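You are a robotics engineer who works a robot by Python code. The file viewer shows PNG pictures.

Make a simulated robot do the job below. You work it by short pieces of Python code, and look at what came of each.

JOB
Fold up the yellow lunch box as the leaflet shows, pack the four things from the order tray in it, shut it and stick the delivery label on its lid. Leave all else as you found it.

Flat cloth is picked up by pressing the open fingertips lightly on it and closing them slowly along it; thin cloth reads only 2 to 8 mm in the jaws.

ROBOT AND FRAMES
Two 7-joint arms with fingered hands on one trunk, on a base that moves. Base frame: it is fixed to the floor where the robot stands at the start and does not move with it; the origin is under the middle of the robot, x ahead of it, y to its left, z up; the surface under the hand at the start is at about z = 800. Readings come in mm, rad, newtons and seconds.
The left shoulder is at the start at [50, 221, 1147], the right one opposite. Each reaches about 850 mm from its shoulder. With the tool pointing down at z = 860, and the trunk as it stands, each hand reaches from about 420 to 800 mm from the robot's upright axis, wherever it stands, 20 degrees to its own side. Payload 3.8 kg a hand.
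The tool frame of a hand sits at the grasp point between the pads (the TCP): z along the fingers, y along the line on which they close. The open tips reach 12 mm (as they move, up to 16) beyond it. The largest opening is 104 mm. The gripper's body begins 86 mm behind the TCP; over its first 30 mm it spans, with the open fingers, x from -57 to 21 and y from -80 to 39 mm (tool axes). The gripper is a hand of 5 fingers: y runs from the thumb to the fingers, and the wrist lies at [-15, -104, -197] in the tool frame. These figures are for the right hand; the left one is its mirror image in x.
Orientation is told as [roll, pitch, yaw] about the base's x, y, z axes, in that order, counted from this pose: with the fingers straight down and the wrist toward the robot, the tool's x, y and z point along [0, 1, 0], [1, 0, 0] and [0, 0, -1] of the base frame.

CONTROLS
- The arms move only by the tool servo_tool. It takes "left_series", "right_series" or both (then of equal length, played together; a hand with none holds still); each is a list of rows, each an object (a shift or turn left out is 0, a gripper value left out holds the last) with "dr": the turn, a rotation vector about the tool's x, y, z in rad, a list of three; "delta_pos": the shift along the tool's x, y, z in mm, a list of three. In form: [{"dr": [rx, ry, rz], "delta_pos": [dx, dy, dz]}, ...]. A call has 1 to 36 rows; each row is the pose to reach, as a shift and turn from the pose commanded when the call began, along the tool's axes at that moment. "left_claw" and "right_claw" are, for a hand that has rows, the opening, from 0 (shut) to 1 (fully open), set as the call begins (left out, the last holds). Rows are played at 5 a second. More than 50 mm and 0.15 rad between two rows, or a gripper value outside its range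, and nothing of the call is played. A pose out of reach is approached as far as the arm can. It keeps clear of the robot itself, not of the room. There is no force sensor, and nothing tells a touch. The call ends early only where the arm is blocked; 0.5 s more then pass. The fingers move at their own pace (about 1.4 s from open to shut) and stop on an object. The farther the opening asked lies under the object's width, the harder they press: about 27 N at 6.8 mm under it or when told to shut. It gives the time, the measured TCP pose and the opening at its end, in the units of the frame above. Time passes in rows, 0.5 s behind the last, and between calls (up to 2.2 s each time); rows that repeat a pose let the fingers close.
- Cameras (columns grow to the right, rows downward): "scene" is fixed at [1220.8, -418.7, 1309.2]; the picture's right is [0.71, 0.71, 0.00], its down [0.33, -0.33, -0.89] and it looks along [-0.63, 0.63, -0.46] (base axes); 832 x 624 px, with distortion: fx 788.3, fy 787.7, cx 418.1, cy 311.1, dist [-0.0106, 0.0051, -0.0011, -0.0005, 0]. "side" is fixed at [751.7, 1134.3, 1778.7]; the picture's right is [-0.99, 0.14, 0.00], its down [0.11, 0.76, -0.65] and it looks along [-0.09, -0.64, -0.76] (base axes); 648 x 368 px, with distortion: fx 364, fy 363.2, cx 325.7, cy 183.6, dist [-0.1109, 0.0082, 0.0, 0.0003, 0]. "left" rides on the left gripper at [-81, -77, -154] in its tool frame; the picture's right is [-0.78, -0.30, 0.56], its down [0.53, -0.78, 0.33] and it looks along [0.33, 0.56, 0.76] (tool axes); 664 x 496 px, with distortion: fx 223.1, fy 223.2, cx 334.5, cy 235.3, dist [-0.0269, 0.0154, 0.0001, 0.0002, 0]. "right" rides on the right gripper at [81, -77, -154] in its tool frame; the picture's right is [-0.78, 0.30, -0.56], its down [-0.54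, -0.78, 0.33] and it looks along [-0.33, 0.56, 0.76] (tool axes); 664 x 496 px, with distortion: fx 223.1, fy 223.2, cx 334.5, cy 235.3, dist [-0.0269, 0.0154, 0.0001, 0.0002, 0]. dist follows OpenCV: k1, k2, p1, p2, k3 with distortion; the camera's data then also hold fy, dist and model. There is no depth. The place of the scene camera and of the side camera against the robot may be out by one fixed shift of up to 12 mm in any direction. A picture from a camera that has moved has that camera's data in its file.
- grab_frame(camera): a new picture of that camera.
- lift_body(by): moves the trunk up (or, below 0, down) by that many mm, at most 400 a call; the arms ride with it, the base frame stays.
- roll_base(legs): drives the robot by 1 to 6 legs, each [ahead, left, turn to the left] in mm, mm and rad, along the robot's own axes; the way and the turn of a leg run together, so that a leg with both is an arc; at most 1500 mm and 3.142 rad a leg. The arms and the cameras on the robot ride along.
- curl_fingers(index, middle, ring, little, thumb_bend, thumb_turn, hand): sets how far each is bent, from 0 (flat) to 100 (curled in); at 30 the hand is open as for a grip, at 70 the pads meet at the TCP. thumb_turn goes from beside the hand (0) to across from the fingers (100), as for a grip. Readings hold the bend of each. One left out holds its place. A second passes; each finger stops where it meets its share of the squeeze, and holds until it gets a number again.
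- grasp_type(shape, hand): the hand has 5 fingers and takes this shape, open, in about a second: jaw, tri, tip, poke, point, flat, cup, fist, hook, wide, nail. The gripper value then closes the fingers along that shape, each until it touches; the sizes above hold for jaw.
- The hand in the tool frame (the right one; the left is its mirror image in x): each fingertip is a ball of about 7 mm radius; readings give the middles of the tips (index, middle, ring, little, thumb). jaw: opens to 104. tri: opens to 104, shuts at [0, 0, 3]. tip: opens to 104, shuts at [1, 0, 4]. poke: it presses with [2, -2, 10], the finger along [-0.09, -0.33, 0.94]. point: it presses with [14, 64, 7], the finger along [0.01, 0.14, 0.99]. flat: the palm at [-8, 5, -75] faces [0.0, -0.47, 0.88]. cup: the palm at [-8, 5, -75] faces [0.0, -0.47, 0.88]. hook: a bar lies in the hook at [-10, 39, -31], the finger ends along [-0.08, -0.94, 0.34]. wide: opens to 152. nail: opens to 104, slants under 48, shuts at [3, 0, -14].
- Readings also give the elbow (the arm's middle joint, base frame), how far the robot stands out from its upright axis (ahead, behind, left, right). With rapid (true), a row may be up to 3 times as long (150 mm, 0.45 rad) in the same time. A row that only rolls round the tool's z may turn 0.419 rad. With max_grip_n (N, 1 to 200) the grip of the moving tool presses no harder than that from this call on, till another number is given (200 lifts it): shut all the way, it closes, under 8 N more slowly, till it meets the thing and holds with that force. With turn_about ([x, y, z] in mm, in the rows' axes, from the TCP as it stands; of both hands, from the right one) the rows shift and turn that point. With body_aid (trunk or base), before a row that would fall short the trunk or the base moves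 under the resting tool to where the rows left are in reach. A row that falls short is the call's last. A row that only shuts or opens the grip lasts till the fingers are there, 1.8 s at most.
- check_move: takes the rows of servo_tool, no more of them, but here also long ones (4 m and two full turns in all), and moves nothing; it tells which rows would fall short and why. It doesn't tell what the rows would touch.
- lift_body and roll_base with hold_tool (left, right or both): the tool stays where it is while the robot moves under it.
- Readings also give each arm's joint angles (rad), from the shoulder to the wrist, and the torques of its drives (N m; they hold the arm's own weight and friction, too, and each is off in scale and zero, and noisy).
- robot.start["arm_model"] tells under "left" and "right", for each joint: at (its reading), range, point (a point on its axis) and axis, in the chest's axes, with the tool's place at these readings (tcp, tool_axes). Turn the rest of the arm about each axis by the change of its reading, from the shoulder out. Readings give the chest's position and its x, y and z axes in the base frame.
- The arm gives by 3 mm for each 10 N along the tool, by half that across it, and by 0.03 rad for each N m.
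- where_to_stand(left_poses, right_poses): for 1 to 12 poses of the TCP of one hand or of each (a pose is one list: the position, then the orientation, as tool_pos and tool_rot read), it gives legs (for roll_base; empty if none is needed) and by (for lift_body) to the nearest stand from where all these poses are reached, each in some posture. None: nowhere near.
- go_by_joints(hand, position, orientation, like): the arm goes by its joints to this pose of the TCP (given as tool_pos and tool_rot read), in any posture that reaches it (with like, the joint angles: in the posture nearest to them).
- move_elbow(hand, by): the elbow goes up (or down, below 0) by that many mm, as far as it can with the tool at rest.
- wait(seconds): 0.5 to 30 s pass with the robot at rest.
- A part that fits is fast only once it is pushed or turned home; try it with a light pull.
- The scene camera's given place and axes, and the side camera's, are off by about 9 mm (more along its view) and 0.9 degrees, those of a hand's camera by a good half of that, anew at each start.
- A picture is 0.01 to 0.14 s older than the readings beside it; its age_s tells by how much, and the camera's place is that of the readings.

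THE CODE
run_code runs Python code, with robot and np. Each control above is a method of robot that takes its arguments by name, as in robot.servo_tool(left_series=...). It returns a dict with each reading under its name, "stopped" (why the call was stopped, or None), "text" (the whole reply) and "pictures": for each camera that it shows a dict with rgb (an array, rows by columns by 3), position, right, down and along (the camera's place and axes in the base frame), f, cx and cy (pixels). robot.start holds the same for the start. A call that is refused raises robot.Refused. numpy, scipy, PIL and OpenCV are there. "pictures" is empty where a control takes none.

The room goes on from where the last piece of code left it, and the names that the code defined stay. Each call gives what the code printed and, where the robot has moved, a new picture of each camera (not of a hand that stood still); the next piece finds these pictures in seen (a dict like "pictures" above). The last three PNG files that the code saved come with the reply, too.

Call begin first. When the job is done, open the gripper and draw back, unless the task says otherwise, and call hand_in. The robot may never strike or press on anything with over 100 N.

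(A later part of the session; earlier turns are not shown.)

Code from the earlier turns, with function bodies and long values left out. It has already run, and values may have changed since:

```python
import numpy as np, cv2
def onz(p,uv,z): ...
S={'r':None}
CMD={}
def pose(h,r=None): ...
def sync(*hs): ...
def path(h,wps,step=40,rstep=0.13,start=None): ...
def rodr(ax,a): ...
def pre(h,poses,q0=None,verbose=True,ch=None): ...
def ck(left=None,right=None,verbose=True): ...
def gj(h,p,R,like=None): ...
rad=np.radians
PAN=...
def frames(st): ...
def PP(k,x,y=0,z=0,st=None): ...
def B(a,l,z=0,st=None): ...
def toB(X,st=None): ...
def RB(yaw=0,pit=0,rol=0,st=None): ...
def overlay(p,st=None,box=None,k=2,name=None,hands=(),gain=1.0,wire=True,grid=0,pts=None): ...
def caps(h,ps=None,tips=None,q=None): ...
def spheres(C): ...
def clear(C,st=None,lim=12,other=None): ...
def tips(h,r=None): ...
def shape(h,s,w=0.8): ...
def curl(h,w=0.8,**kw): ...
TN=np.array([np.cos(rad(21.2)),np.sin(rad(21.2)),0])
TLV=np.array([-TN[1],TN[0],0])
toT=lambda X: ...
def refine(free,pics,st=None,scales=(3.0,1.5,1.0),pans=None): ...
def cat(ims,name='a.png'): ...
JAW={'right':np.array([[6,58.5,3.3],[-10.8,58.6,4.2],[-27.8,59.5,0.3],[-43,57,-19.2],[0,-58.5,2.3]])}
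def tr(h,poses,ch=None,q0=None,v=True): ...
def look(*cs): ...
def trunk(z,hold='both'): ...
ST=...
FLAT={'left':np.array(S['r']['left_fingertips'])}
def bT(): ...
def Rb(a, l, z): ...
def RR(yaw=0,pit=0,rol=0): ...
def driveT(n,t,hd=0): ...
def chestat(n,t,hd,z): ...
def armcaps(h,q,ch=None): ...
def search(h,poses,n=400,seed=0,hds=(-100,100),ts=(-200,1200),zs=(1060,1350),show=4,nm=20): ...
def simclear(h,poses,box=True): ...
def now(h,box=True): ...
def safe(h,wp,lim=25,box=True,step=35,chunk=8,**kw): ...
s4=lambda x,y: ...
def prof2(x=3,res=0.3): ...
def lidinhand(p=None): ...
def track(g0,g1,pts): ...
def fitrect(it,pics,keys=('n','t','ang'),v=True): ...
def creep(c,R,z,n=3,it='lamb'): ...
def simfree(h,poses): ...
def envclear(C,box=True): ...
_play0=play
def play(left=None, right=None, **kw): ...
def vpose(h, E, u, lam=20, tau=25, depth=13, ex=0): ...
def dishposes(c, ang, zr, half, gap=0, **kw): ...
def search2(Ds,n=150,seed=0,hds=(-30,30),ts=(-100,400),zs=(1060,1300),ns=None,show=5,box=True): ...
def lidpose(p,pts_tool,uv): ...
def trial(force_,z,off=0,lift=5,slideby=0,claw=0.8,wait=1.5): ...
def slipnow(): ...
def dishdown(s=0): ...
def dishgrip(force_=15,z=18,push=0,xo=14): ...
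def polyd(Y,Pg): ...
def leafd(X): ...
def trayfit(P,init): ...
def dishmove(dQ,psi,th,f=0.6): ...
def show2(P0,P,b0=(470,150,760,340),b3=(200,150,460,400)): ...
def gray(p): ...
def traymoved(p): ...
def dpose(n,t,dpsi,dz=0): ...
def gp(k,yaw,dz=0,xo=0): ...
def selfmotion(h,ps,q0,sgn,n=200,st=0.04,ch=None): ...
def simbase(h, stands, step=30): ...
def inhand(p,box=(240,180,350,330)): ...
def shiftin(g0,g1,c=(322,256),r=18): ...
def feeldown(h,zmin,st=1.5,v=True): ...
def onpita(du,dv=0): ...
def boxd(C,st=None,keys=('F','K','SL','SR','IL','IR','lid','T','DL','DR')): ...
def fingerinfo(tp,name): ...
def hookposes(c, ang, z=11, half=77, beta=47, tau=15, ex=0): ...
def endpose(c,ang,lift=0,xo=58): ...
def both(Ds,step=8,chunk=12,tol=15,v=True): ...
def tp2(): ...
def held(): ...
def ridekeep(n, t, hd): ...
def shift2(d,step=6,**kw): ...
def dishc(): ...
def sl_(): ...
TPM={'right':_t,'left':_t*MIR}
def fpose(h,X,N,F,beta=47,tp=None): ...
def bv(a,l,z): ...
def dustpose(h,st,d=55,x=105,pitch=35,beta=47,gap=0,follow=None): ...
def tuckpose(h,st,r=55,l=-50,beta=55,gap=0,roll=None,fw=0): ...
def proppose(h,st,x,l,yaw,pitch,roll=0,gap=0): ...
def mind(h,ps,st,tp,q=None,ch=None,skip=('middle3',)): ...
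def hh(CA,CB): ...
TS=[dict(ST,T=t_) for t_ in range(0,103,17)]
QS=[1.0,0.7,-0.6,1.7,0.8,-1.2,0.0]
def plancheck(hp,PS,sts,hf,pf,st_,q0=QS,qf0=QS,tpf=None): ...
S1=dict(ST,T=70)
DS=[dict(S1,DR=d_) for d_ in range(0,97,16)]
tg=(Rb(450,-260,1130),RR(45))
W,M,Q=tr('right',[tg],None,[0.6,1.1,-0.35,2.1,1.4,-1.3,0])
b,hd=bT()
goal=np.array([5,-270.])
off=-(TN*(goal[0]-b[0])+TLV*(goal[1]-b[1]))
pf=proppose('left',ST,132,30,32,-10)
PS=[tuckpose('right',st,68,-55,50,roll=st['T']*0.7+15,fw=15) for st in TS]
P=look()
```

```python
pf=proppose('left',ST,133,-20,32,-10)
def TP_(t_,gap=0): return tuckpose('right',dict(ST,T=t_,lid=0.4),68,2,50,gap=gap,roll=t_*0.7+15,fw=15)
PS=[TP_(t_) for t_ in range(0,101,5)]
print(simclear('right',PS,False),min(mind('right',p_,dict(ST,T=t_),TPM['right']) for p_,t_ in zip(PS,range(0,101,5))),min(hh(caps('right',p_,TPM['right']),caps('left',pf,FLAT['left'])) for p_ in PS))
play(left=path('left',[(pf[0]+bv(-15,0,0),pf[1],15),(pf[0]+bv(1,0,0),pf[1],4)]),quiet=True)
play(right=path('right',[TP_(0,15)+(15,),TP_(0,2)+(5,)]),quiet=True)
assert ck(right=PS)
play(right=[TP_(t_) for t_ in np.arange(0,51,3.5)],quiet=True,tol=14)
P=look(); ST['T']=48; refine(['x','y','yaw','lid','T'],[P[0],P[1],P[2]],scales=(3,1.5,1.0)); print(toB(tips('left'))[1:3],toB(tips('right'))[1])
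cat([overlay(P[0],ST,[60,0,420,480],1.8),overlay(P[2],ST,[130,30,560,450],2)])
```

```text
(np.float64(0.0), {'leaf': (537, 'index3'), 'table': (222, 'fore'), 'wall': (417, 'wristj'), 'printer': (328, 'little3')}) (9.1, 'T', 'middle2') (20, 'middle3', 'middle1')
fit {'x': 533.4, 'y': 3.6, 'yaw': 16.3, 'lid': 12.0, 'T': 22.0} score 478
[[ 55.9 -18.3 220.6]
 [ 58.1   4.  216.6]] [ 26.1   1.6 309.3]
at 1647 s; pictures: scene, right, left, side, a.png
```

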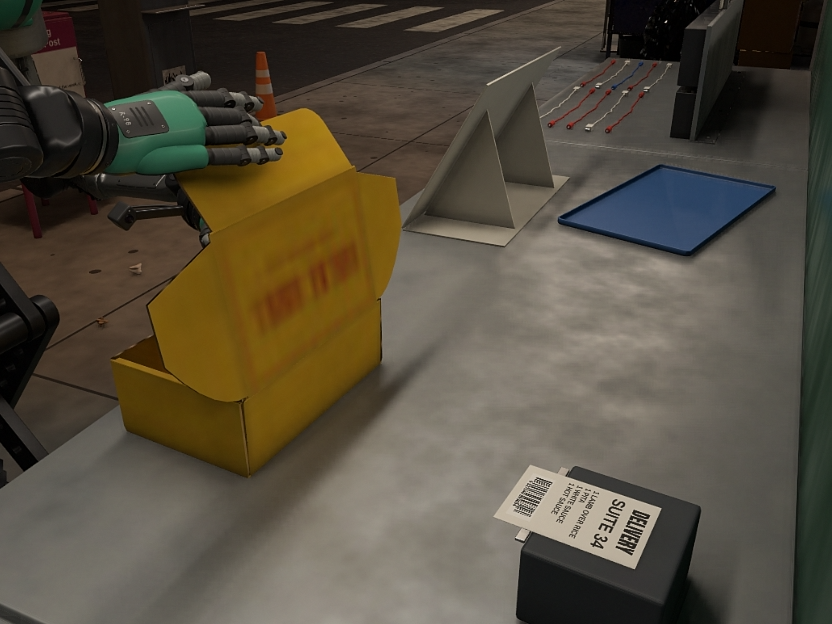

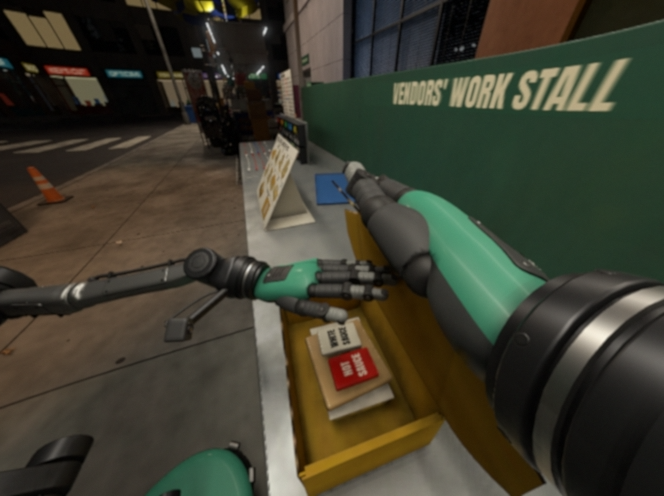

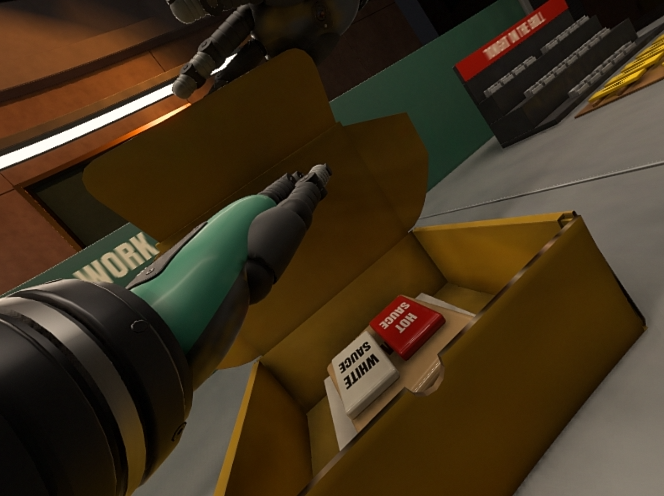

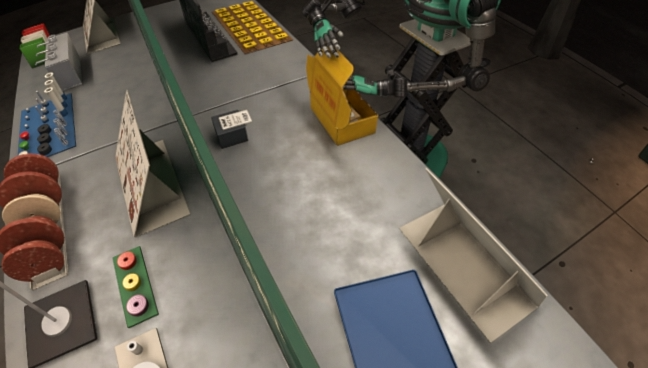

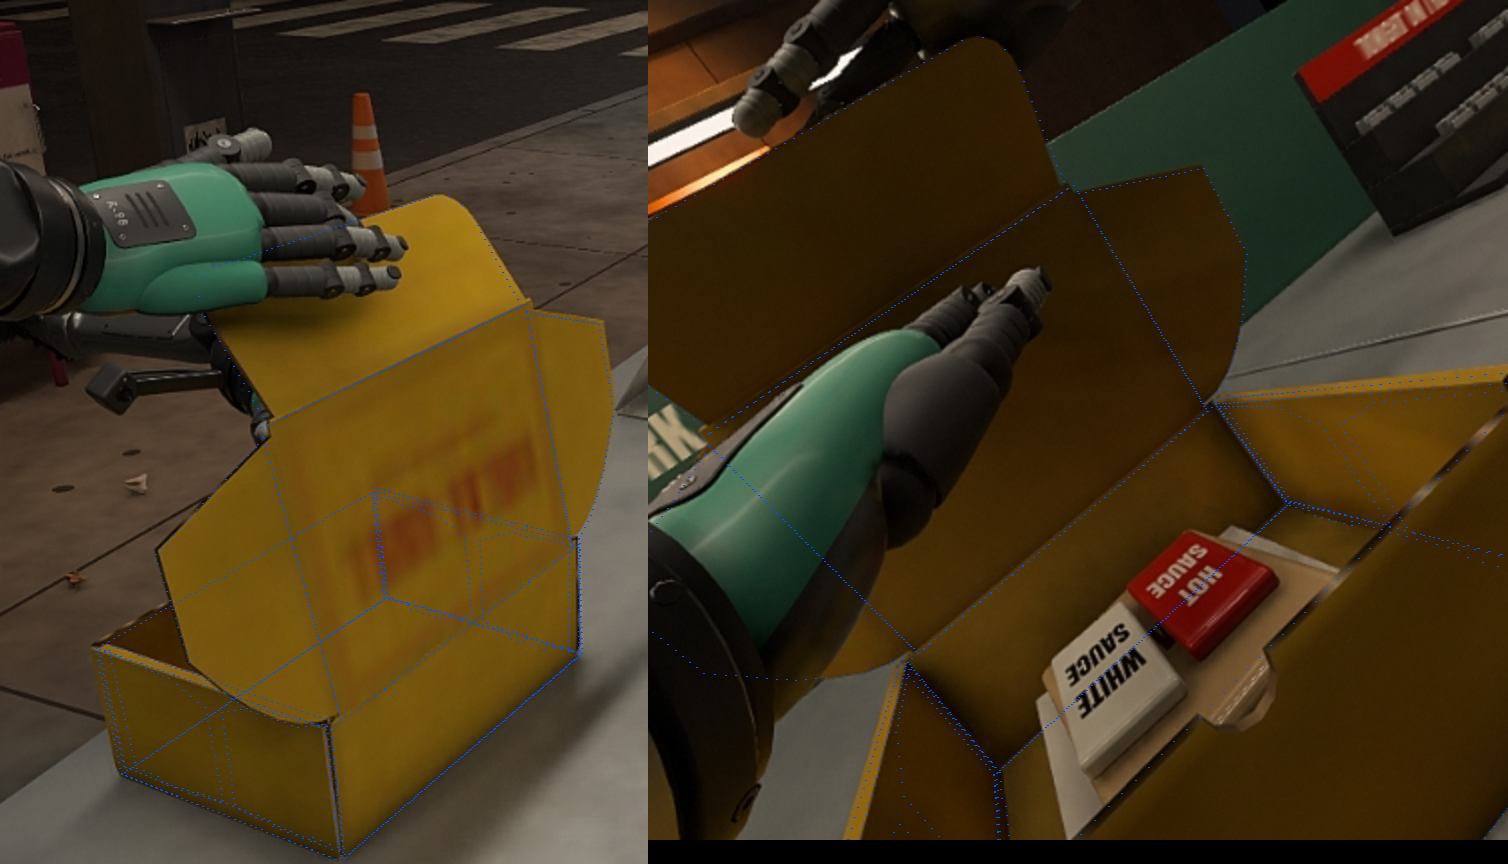

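```python
def spin(h,i,Rw,N=6,tol=14):
    # turn the hand about fingertip i
    p,R=CMD[h]; X=p+R@np.array(S['r'][h+'_fingertips'][i]); rv=cv2.Rodrigues(Rw)[0].ravel(); s=[]
    for k in range(1,N+1):
        Q=cv2.Rodrigues(rv*k/N)[0]; s.append((X+Q@(p-X),Q@R))
    return s
s=spin('left',2,rodr(bv(0,1,0),rad(-15))); print(simclear('left',s,False),ck(left=s),mind('left',s[-1],dict(ST,T=100,lid=20,x=ST['x']+17,y=ST['y']+5),FLAT['left'],skip=('middle3','ring3')),toB(s[-1][0]+s[-1][1]@np.array([15,-104,-197.])))
play(left=s,quiet=True,tol=14)
def TP_(t_,gap=0): return tuckpose('right',dict(ST,T=t_),68,2,50,gap=gap,roll=t_*0.7+15,fw=15)
def fitT(v=True):
    global P
    P=look(); refine(['x','y','yaw','lid','T'],[P[0],P[1],P[2]],scales=(3,1.5,1.0))
    M=frames(ST); print('  pusher on tuck',((tips('right')[1]-M['T'][:3,3])@M['T'][:3,:3]).round(1),'prop on lid',((tips('left')[1:3]-M['lid'][:3,3])@M['lid'][:3,:3]).round(1).tolist())
fitT()
for k in range(2):
    t0=ST['T']; s=path('right',[TP_(t0+4)],4,0.04)+[TP_(t_) for t_ in np.arange(t0+7,t0+23,3)]
    assert ck(right=s); play(right=s,quiet=True,tol=14); ST['T']=t0+14; fitT()
cat([overlay(P[0],ST,[60,0,420,480],1.8),overlay(P[2],ST,[60,30,560,450],2)])
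```

```text
(np.float64(0.0), {'leaf': (369, 'wristj'), 'table': (66, 'wristj'), 'wall': (501, 'ring3'), 'printer': (342, 'ring3')}) True (1.7, 'T', 'palm') [-163.9  116.3  127.3]
fit {'x': 532.9, 'y': 3.1, 'yaw': 16.8, 'lid': 12.2, 'T': 23.6} score 469
  pusher on tuck [65.7  1.2 -4.9] prop on lid [[134.8, -18.0, 6.3], [135.4, 7.0, 4.9]]
fit {'x': 531.9, 'y': 2.6, 'yaw': 16.3, 'lid': 10.8, 'T': 43.2} score 450
  pusher on tuck [70.5  1.2 -4.5] prop on lid [[134.5, -17.6, 8.9], [135.8, 7.0, 9.5]]
fit {'x': 533.4, 'y': 3.1, 'yaw': 16.3, 'lid': 11.0, 'T': 61.6} score 429
  pusher on tuck [71.4  0.6 -7. ] prop on lid [[136.6, -17.6, 9.2], [135.3, 6.2, 6.2]]
at 1653 s; pictures: scene, right, left, side, a.png
```

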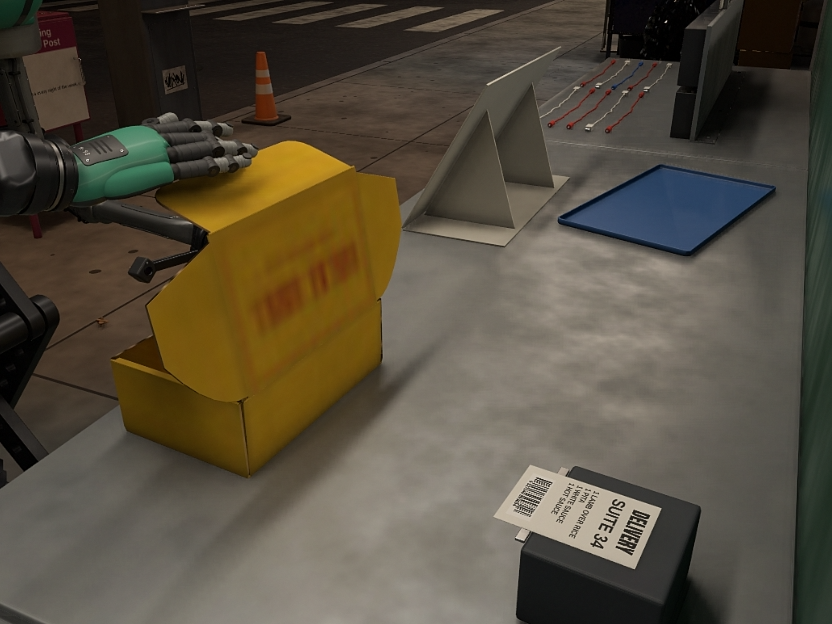

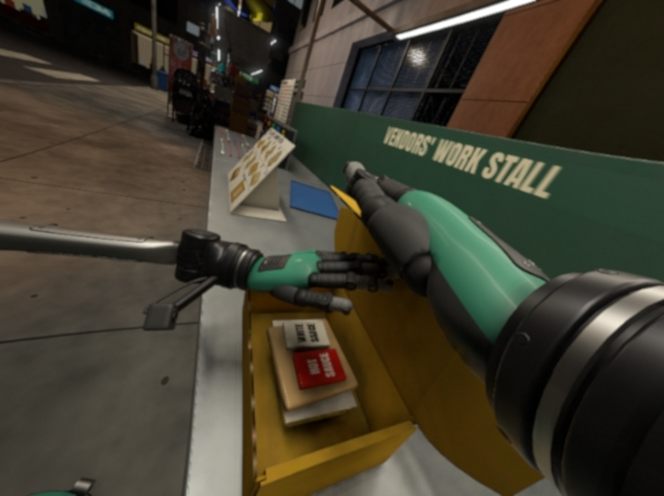

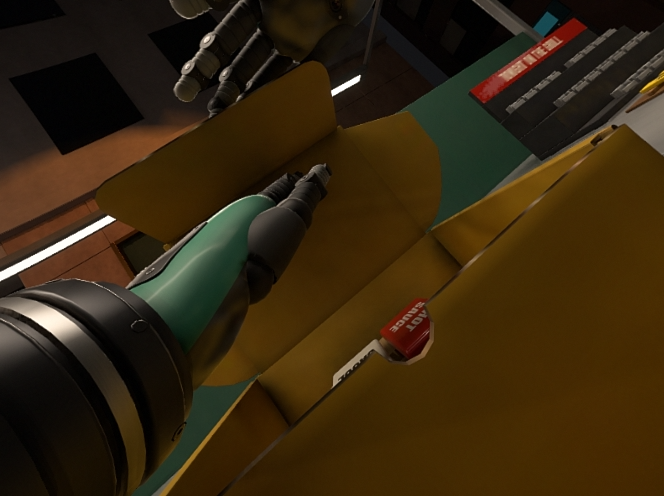

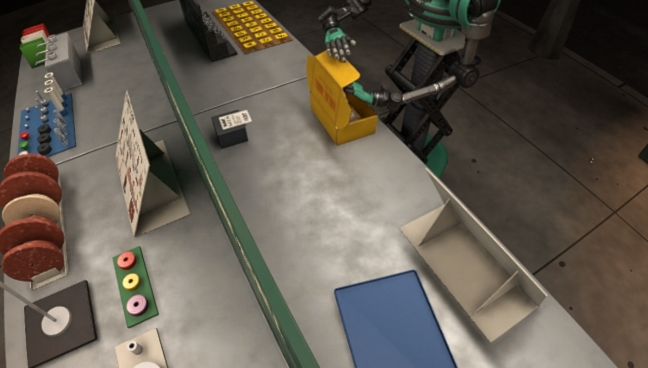

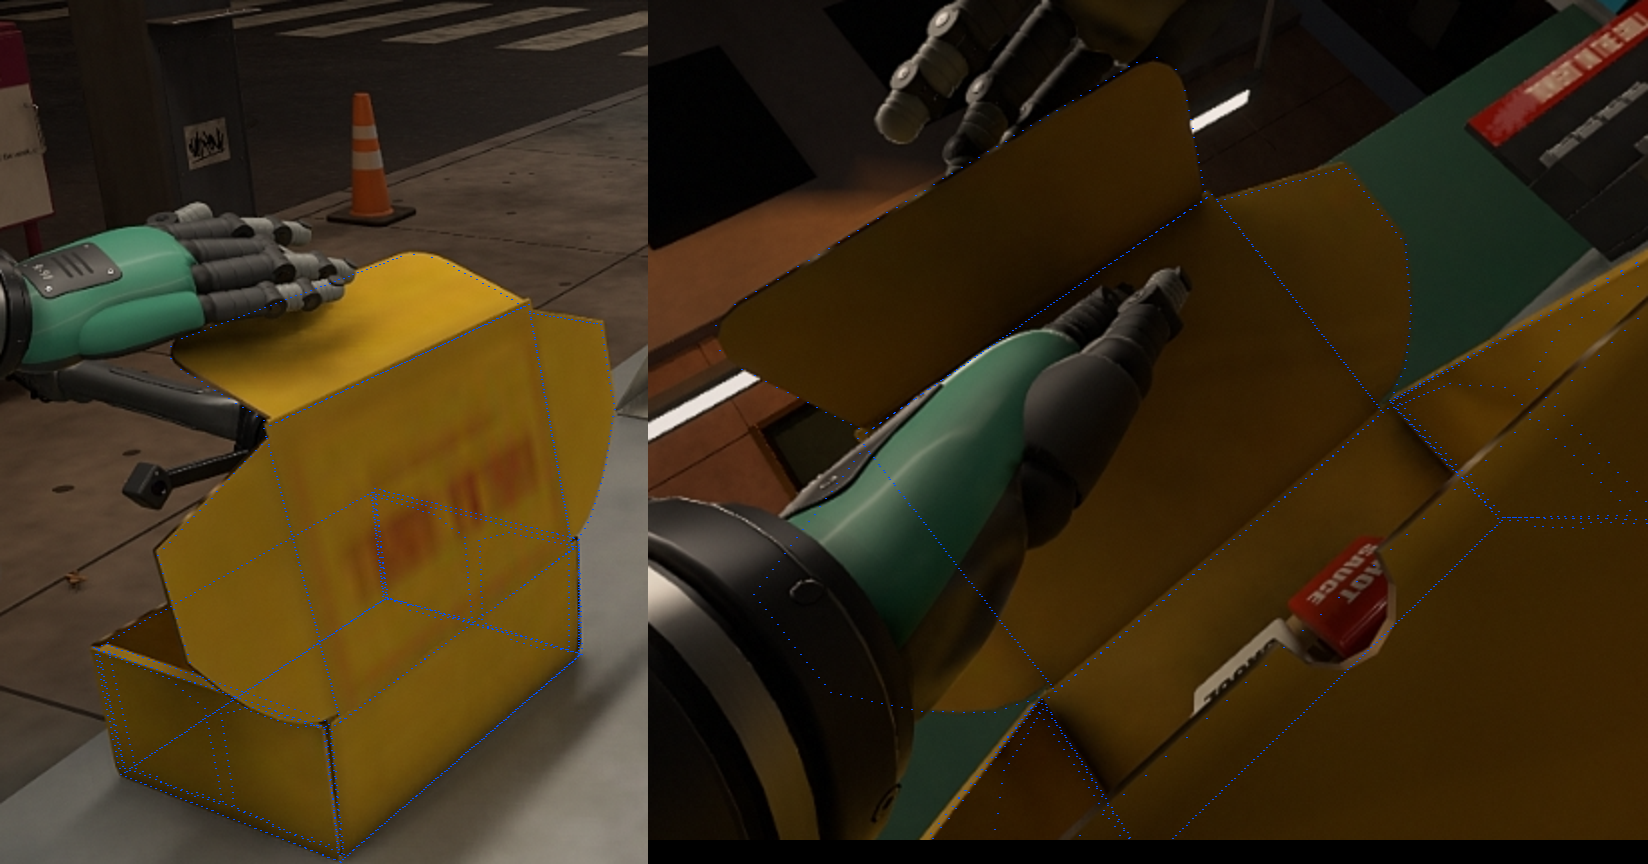

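```python
import inspect
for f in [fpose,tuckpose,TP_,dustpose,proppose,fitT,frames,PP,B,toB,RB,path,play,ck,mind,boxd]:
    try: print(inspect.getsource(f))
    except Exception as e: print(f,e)
print(ST)
print(PAN)
ps=look()
ims=[overlay(p,ST) if False else p['rgb'] for p in ps]
from PIL import Image
Image.fromarray(ps[0]['rgb']).save('a.png')
Image.fromarray(ps[1]['rgb']).save('b.png')
Image.fromarray(np.hstack([ps[2]['rgb'],ps[3]['rgb']])).save('c.png')
```

```text
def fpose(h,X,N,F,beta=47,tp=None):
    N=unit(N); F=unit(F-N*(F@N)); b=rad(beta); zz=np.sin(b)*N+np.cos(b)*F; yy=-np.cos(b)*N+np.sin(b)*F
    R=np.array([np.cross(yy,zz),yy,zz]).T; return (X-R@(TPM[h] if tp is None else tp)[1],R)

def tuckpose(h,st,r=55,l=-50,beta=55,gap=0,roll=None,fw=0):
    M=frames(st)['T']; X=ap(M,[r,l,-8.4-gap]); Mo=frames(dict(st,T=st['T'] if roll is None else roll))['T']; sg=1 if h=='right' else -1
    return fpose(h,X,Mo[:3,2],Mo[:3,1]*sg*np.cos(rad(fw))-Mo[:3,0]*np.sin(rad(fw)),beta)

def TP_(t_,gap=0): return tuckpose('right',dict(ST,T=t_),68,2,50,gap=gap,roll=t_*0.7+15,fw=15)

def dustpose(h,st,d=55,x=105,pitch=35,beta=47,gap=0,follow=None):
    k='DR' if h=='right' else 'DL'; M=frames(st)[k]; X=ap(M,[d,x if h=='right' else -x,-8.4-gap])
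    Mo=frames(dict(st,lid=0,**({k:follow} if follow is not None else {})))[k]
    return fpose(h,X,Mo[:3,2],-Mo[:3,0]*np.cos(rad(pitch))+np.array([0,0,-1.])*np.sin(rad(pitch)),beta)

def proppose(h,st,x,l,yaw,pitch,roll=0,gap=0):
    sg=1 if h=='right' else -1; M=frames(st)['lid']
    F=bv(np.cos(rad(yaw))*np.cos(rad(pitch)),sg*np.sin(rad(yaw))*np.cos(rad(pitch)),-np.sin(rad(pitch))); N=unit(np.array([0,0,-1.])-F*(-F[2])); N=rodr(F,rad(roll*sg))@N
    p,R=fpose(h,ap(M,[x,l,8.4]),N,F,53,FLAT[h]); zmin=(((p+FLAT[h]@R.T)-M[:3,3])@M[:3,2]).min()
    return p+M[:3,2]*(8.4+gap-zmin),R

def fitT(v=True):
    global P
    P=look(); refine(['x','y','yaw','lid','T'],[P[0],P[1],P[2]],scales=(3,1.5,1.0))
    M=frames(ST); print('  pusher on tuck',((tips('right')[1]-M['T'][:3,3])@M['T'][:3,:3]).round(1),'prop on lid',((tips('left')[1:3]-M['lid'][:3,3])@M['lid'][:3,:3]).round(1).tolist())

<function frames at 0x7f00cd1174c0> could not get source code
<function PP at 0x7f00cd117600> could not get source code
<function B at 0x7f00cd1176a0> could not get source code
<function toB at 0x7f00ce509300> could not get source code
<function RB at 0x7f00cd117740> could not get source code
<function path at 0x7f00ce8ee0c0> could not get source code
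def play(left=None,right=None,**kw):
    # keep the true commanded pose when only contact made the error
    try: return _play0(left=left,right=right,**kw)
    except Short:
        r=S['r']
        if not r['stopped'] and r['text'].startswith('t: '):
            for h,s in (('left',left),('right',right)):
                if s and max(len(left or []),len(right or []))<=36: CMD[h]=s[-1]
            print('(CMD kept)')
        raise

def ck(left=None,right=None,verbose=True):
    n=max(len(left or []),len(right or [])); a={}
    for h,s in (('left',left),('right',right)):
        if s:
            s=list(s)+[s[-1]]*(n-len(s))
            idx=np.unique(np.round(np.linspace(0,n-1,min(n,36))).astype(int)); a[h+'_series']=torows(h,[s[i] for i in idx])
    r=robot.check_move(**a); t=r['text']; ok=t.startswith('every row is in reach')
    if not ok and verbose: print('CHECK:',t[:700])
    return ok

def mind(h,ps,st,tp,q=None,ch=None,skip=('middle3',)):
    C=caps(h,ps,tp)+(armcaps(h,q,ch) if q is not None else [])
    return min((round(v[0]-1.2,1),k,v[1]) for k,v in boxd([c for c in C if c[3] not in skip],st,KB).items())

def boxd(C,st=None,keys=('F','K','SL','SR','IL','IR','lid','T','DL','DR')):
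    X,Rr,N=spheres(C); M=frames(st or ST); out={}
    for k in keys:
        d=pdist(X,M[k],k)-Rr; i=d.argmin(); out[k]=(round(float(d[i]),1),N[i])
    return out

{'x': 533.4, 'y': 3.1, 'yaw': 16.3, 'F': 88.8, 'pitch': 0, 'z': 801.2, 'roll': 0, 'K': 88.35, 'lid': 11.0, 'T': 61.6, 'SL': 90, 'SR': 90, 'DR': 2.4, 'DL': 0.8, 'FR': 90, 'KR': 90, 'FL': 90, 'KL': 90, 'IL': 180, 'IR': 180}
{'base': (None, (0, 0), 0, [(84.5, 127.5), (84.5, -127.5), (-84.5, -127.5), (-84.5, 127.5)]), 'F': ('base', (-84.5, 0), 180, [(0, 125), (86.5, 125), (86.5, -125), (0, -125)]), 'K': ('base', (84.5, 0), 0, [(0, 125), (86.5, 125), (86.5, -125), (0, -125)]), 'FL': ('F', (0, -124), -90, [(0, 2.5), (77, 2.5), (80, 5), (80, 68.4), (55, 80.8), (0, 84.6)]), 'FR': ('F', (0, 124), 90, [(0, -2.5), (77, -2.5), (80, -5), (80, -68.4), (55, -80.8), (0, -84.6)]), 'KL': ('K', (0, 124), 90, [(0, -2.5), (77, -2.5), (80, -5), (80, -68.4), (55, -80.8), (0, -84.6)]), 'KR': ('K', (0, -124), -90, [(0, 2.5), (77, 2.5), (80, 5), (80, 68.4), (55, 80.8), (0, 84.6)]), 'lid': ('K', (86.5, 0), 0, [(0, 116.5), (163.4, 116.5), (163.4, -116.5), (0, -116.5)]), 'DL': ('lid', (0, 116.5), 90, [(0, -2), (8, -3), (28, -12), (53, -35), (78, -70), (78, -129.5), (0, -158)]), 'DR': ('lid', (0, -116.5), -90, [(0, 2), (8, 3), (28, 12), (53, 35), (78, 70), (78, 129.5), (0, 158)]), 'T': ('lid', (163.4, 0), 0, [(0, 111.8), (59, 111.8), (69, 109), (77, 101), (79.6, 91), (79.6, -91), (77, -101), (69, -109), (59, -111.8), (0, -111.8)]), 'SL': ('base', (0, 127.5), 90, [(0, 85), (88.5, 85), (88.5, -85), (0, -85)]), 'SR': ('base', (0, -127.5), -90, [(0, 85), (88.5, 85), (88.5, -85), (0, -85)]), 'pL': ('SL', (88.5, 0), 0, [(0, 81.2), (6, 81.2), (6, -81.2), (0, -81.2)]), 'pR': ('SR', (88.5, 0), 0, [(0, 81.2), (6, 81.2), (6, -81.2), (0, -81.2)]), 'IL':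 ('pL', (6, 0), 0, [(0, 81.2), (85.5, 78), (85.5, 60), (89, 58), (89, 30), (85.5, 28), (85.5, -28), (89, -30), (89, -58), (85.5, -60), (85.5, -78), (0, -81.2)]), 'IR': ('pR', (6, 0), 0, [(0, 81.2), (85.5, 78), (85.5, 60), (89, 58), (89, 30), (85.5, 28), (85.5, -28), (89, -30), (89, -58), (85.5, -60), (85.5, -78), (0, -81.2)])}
at 1653 s; pictures: a.png, b.png, c.png
```

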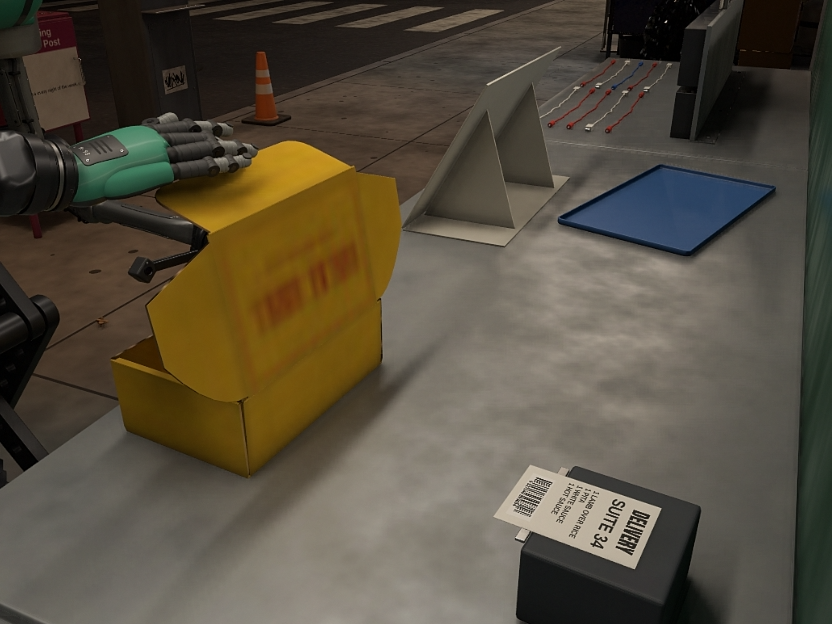

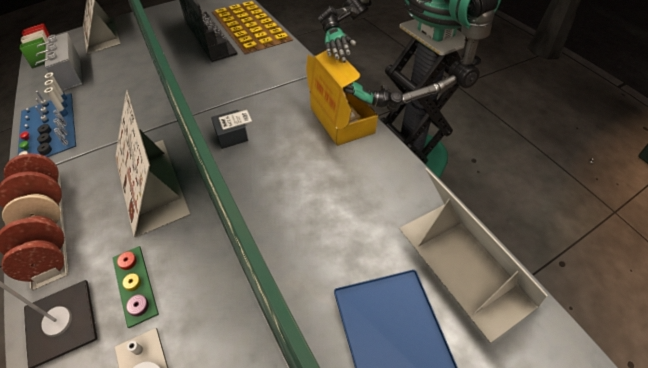

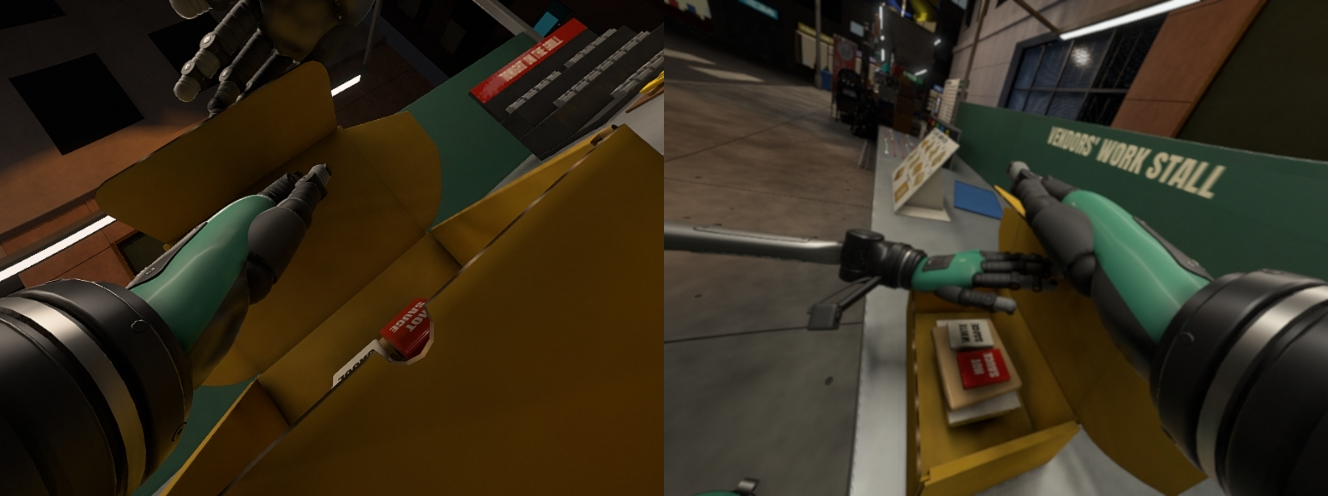

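```python
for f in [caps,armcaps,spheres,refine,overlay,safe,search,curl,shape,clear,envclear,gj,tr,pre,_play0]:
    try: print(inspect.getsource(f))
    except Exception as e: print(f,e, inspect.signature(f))
print(TPM,FLAT,JAW)
for t in [62,75,85,95,100,105]:
    C=caps('left',pose('left'),tips('left') if False else FLAT['left'])
    print(t,boxd(C,dict(ST,T=t),('T','lid','F')), mind('right',TP_(t),dict(ST,T=t),TPM['right']))
im=Image.open('leaf.png'); print(im.size); im.save('a.png')
```

```text
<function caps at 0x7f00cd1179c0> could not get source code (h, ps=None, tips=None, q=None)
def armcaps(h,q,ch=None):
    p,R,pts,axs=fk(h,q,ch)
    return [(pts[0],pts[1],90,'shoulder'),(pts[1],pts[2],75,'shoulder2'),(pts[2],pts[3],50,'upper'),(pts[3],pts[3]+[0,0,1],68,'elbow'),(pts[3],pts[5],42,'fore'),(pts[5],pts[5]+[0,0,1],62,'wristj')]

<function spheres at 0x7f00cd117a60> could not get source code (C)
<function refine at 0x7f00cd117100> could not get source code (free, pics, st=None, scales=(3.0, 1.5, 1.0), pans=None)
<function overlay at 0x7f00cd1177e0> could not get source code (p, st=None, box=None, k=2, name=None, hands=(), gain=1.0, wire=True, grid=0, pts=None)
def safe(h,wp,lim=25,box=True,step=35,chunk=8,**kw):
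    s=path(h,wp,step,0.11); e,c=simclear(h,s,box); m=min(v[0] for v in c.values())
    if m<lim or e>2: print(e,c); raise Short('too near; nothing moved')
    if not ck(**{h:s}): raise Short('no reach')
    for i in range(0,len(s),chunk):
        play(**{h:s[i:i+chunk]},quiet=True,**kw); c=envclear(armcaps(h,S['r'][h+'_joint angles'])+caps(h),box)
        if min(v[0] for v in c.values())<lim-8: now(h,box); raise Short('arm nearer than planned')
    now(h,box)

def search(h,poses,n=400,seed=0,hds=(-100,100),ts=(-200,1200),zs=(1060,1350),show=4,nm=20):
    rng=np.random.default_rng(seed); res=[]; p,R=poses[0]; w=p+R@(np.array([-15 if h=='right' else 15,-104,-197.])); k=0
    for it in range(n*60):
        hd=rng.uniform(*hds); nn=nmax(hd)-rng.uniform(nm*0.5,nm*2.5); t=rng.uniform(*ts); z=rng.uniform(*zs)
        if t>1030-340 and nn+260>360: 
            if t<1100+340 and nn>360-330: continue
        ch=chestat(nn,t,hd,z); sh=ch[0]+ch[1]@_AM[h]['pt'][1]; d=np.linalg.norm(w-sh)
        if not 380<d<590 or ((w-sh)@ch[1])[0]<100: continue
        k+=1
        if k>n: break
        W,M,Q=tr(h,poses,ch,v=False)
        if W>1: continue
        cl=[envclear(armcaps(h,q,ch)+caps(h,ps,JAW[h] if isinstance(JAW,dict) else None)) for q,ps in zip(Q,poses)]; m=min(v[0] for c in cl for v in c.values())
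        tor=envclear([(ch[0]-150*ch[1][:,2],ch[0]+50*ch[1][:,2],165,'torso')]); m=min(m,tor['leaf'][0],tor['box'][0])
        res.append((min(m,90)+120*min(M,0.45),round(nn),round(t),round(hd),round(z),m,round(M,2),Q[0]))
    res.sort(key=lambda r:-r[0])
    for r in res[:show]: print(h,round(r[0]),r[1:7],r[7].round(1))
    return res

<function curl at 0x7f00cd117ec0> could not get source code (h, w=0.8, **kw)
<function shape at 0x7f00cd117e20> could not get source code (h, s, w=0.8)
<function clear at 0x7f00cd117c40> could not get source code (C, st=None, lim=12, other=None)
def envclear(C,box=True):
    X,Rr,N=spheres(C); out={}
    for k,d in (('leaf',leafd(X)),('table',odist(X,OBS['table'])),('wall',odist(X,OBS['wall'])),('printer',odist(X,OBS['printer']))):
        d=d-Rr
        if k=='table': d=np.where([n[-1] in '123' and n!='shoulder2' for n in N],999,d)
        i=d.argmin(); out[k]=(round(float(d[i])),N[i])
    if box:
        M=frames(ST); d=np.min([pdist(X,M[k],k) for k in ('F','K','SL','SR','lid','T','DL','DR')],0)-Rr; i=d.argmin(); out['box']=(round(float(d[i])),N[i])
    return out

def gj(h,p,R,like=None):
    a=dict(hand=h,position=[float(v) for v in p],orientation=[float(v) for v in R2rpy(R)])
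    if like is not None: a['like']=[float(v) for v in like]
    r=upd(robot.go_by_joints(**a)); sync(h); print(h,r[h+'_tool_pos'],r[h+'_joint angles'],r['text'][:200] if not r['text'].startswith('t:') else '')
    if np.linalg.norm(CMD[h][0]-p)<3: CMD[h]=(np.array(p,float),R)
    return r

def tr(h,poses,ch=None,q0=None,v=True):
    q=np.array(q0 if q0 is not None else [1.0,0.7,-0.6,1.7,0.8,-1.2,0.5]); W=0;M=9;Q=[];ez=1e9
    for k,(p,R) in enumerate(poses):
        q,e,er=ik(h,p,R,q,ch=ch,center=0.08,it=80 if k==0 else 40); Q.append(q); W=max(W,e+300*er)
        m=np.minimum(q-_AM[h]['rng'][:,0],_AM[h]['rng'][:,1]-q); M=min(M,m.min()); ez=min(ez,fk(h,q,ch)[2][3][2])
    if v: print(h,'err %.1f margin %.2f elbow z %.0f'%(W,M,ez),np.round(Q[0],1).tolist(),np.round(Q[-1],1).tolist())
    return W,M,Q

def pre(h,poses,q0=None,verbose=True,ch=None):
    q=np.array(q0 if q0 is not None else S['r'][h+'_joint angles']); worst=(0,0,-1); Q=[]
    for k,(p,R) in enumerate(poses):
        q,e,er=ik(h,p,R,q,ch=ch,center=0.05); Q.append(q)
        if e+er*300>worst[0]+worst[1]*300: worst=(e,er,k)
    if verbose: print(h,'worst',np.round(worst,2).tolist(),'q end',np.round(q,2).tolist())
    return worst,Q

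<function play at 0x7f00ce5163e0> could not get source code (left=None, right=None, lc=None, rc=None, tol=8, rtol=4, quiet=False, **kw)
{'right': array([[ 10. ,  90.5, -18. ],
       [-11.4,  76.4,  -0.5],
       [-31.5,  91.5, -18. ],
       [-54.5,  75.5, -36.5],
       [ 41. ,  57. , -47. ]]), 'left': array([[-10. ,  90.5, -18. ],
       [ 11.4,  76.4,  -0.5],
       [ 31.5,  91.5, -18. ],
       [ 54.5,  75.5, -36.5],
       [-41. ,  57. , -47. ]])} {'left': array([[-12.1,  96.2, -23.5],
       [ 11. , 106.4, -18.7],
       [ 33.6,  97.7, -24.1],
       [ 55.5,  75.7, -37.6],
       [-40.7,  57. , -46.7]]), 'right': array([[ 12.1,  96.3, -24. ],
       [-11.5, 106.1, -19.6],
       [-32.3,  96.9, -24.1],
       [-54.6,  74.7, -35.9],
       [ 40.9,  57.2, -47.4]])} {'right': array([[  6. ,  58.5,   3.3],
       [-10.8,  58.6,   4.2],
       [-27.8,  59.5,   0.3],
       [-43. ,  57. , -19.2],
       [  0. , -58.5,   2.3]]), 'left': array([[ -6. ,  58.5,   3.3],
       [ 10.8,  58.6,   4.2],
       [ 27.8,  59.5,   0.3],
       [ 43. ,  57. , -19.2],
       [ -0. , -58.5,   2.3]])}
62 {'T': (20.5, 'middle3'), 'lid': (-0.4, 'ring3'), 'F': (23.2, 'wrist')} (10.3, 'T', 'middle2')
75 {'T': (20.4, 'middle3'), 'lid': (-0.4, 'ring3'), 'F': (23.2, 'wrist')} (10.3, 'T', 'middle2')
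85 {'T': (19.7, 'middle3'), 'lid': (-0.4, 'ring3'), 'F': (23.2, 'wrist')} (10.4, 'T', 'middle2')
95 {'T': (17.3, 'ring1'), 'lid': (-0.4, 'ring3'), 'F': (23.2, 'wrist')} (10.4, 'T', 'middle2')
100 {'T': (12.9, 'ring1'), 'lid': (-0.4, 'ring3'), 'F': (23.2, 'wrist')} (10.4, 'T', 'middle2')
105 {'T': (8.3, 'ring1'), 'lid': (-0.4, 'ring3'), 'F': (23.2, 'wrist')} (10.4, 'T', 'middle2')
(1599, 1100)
at 1653 s; pictures: a.png
```

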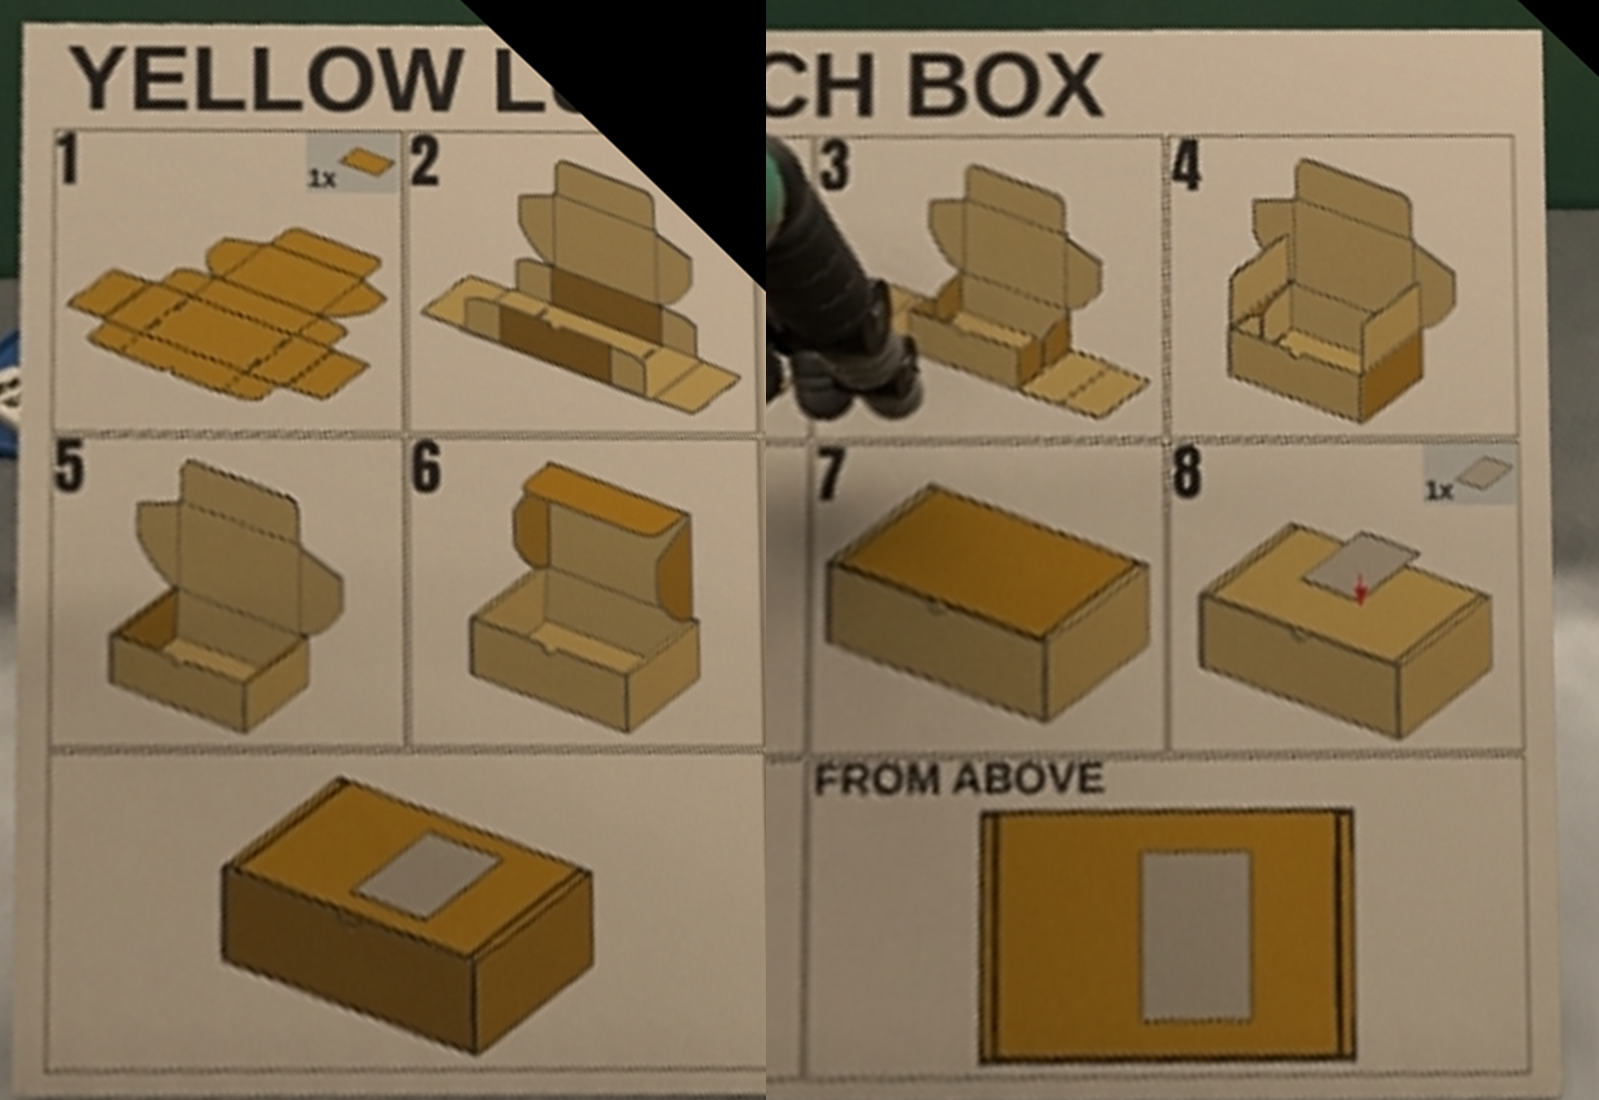

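```python
t0=ST['T']; s=path('right',[TP_(t0+4)],4,0.04)+[TP_(t) for t in np.arange(t0+7,t0+23,3)]
assert ck(right=s)
play(right=s,quiet=True,tol=14); ST['T']=t0+14; fitT()
print(ST)
Image.fromarray(P[0]['rgb']).save('a.png')
Image.fromarray(np.hstack([P[2]['rgb'],P[3]['rgb']])).save('c.png')
```

```text
fit {'x': 532.4, 'y': 2.6, 'yaw': 16.3, 'lid': 10.2, 'T': 82.0} score 418
  pusher on tuck [73.3  0.4 -9.1] prop on lid [[136.6, -17.0, 9.4], [134.7, 6.4, 7.8]]
{'x': 532.4, 'y': 2.6, 'yaw': 16.3, 'F': 88.8, 'pitch': 0, 'z': 801.2, 'roll': 0, 'K': 88.35, 'lid': 10.2, 'T': 82.0, 'SL': 90, 'SR': 90, 'DR': 2.4, 'DL': 0.8, 'FR': 90, 'KR': 90, 'FL': 90, 'KL': 90, 'IL': 180, 'IR': 180}
at 1655 s; pictures: scene, right, side, a.png, c.png
```

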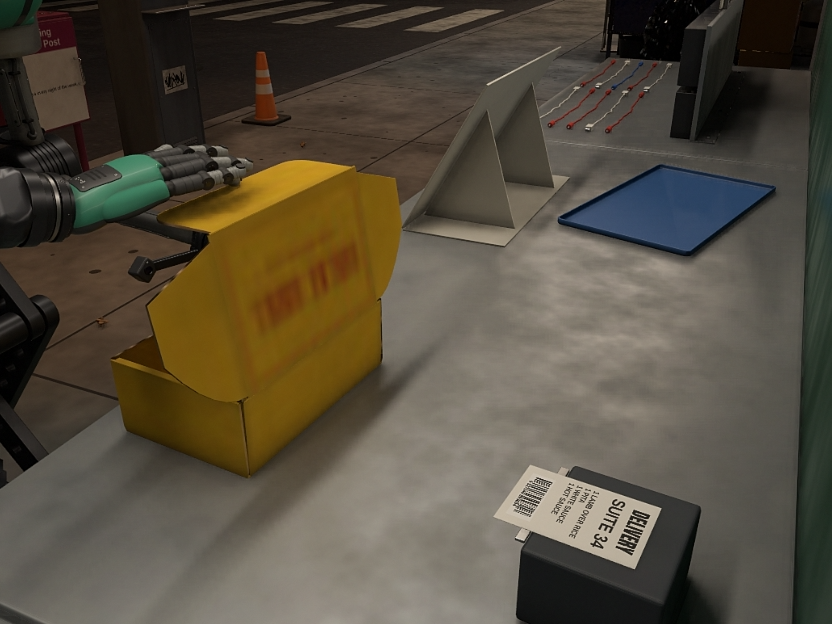

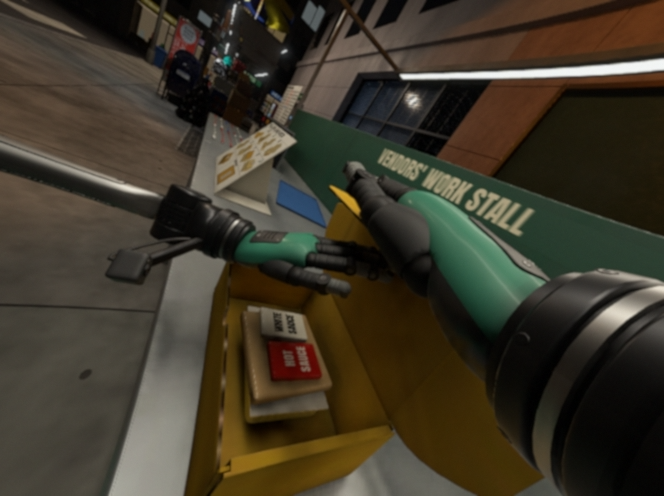

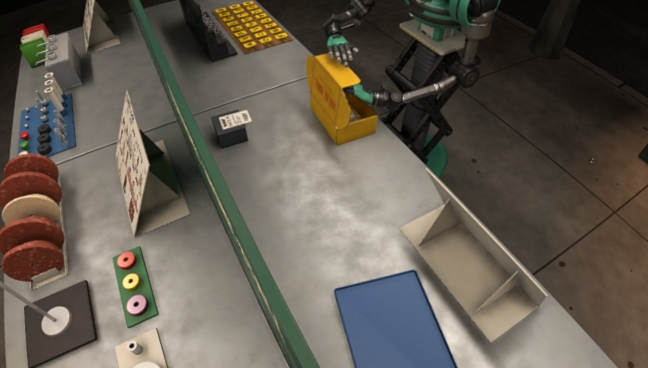

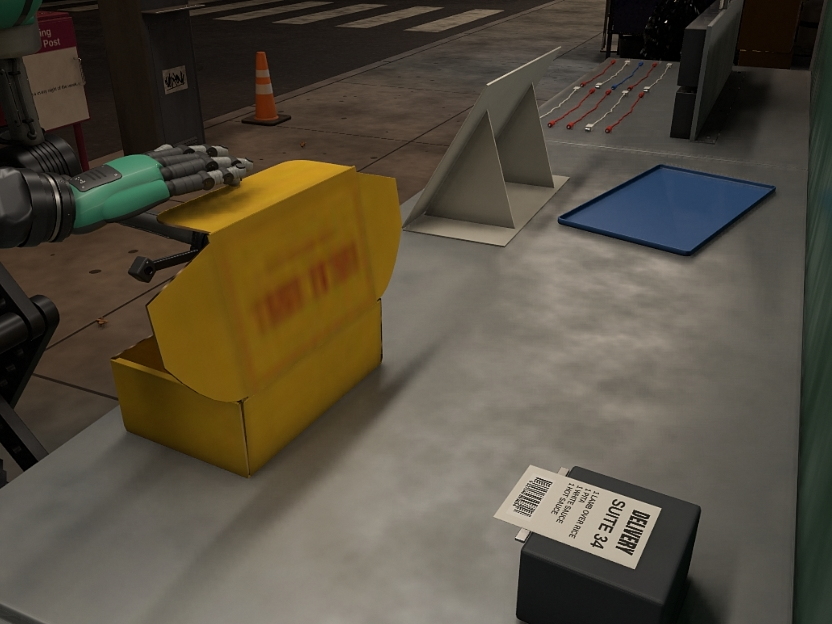

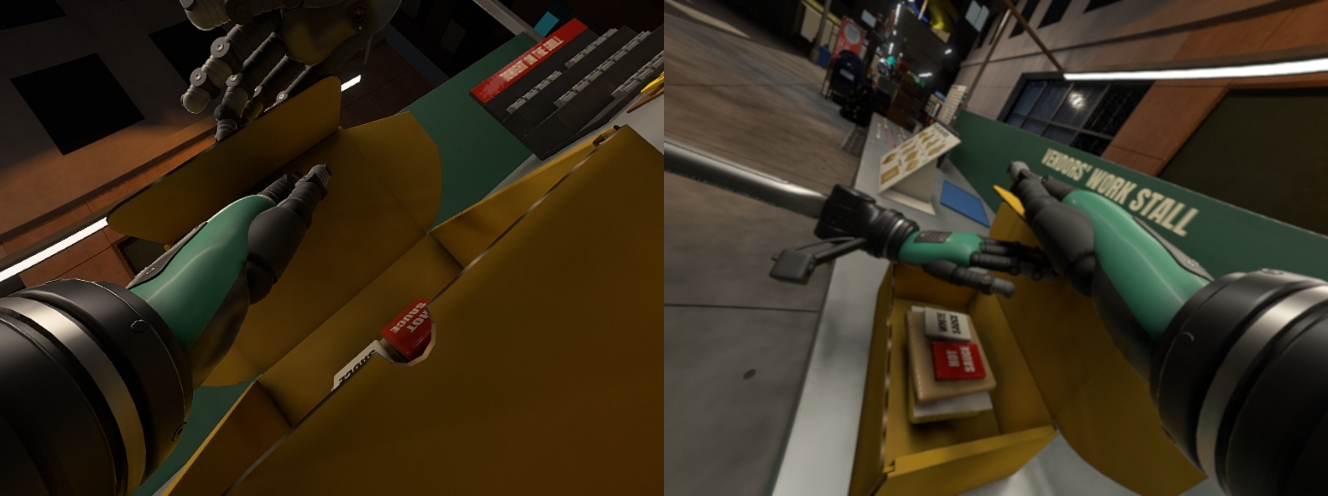

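```python
def TP_(t_,gap=0): return tuckpose('right',dict(ST,T=t_),66,2,50,gap=gap,roll=t_*0.7+15,fw=15)
t0=ST['T']; s=path('right',[TP_(t0+4)],4,0.04)+[TP_(t) for t in np.arange(t0+7,t0+23,3)]
assert ck(right=s)
print([mind('right',p_,dict(ST,T=t_),TPM['right']) for p_,t_ in ((s[-1],101),)])
play(right=s,quiet=True,tol=14); ST['T']=t0+16; fitT()
print(ST)
Image.fromarray(np.hstack([P[2]['rgb'],P[3]['rgb']])).save('c.png')
```

```text
[(6.9, 'T', 'middle2')]
fit {'x': 533.9, 'y': 3.6, 'yaw': 16.3, 'lid': 11.0, 'T': 102.4} score 462
  pusher on tuck [68.1  1.  -9.7] prop on lid [[134.2, -17.5, 6.8], [126.9, 4.6, 3.6]]
{'x': 533.9, 'y': 3.6, 'yaw': 16.3, 'F': 88.8, 'pitch': 0, 'z': 801.2, 'roll': 0, 'K': 88.35, 'lid': 11.0, 'T': 102.4, 'SL': 90, 'SR': 90, 'DR': 2.4, 'DL': 0.8, 'FR': 90, 'KR': 90, 'FL': 90, 'KL': 90, 'IL': 180, 'IR': 180}
at 1657 s; pictures: scene, right, side, c.png
```

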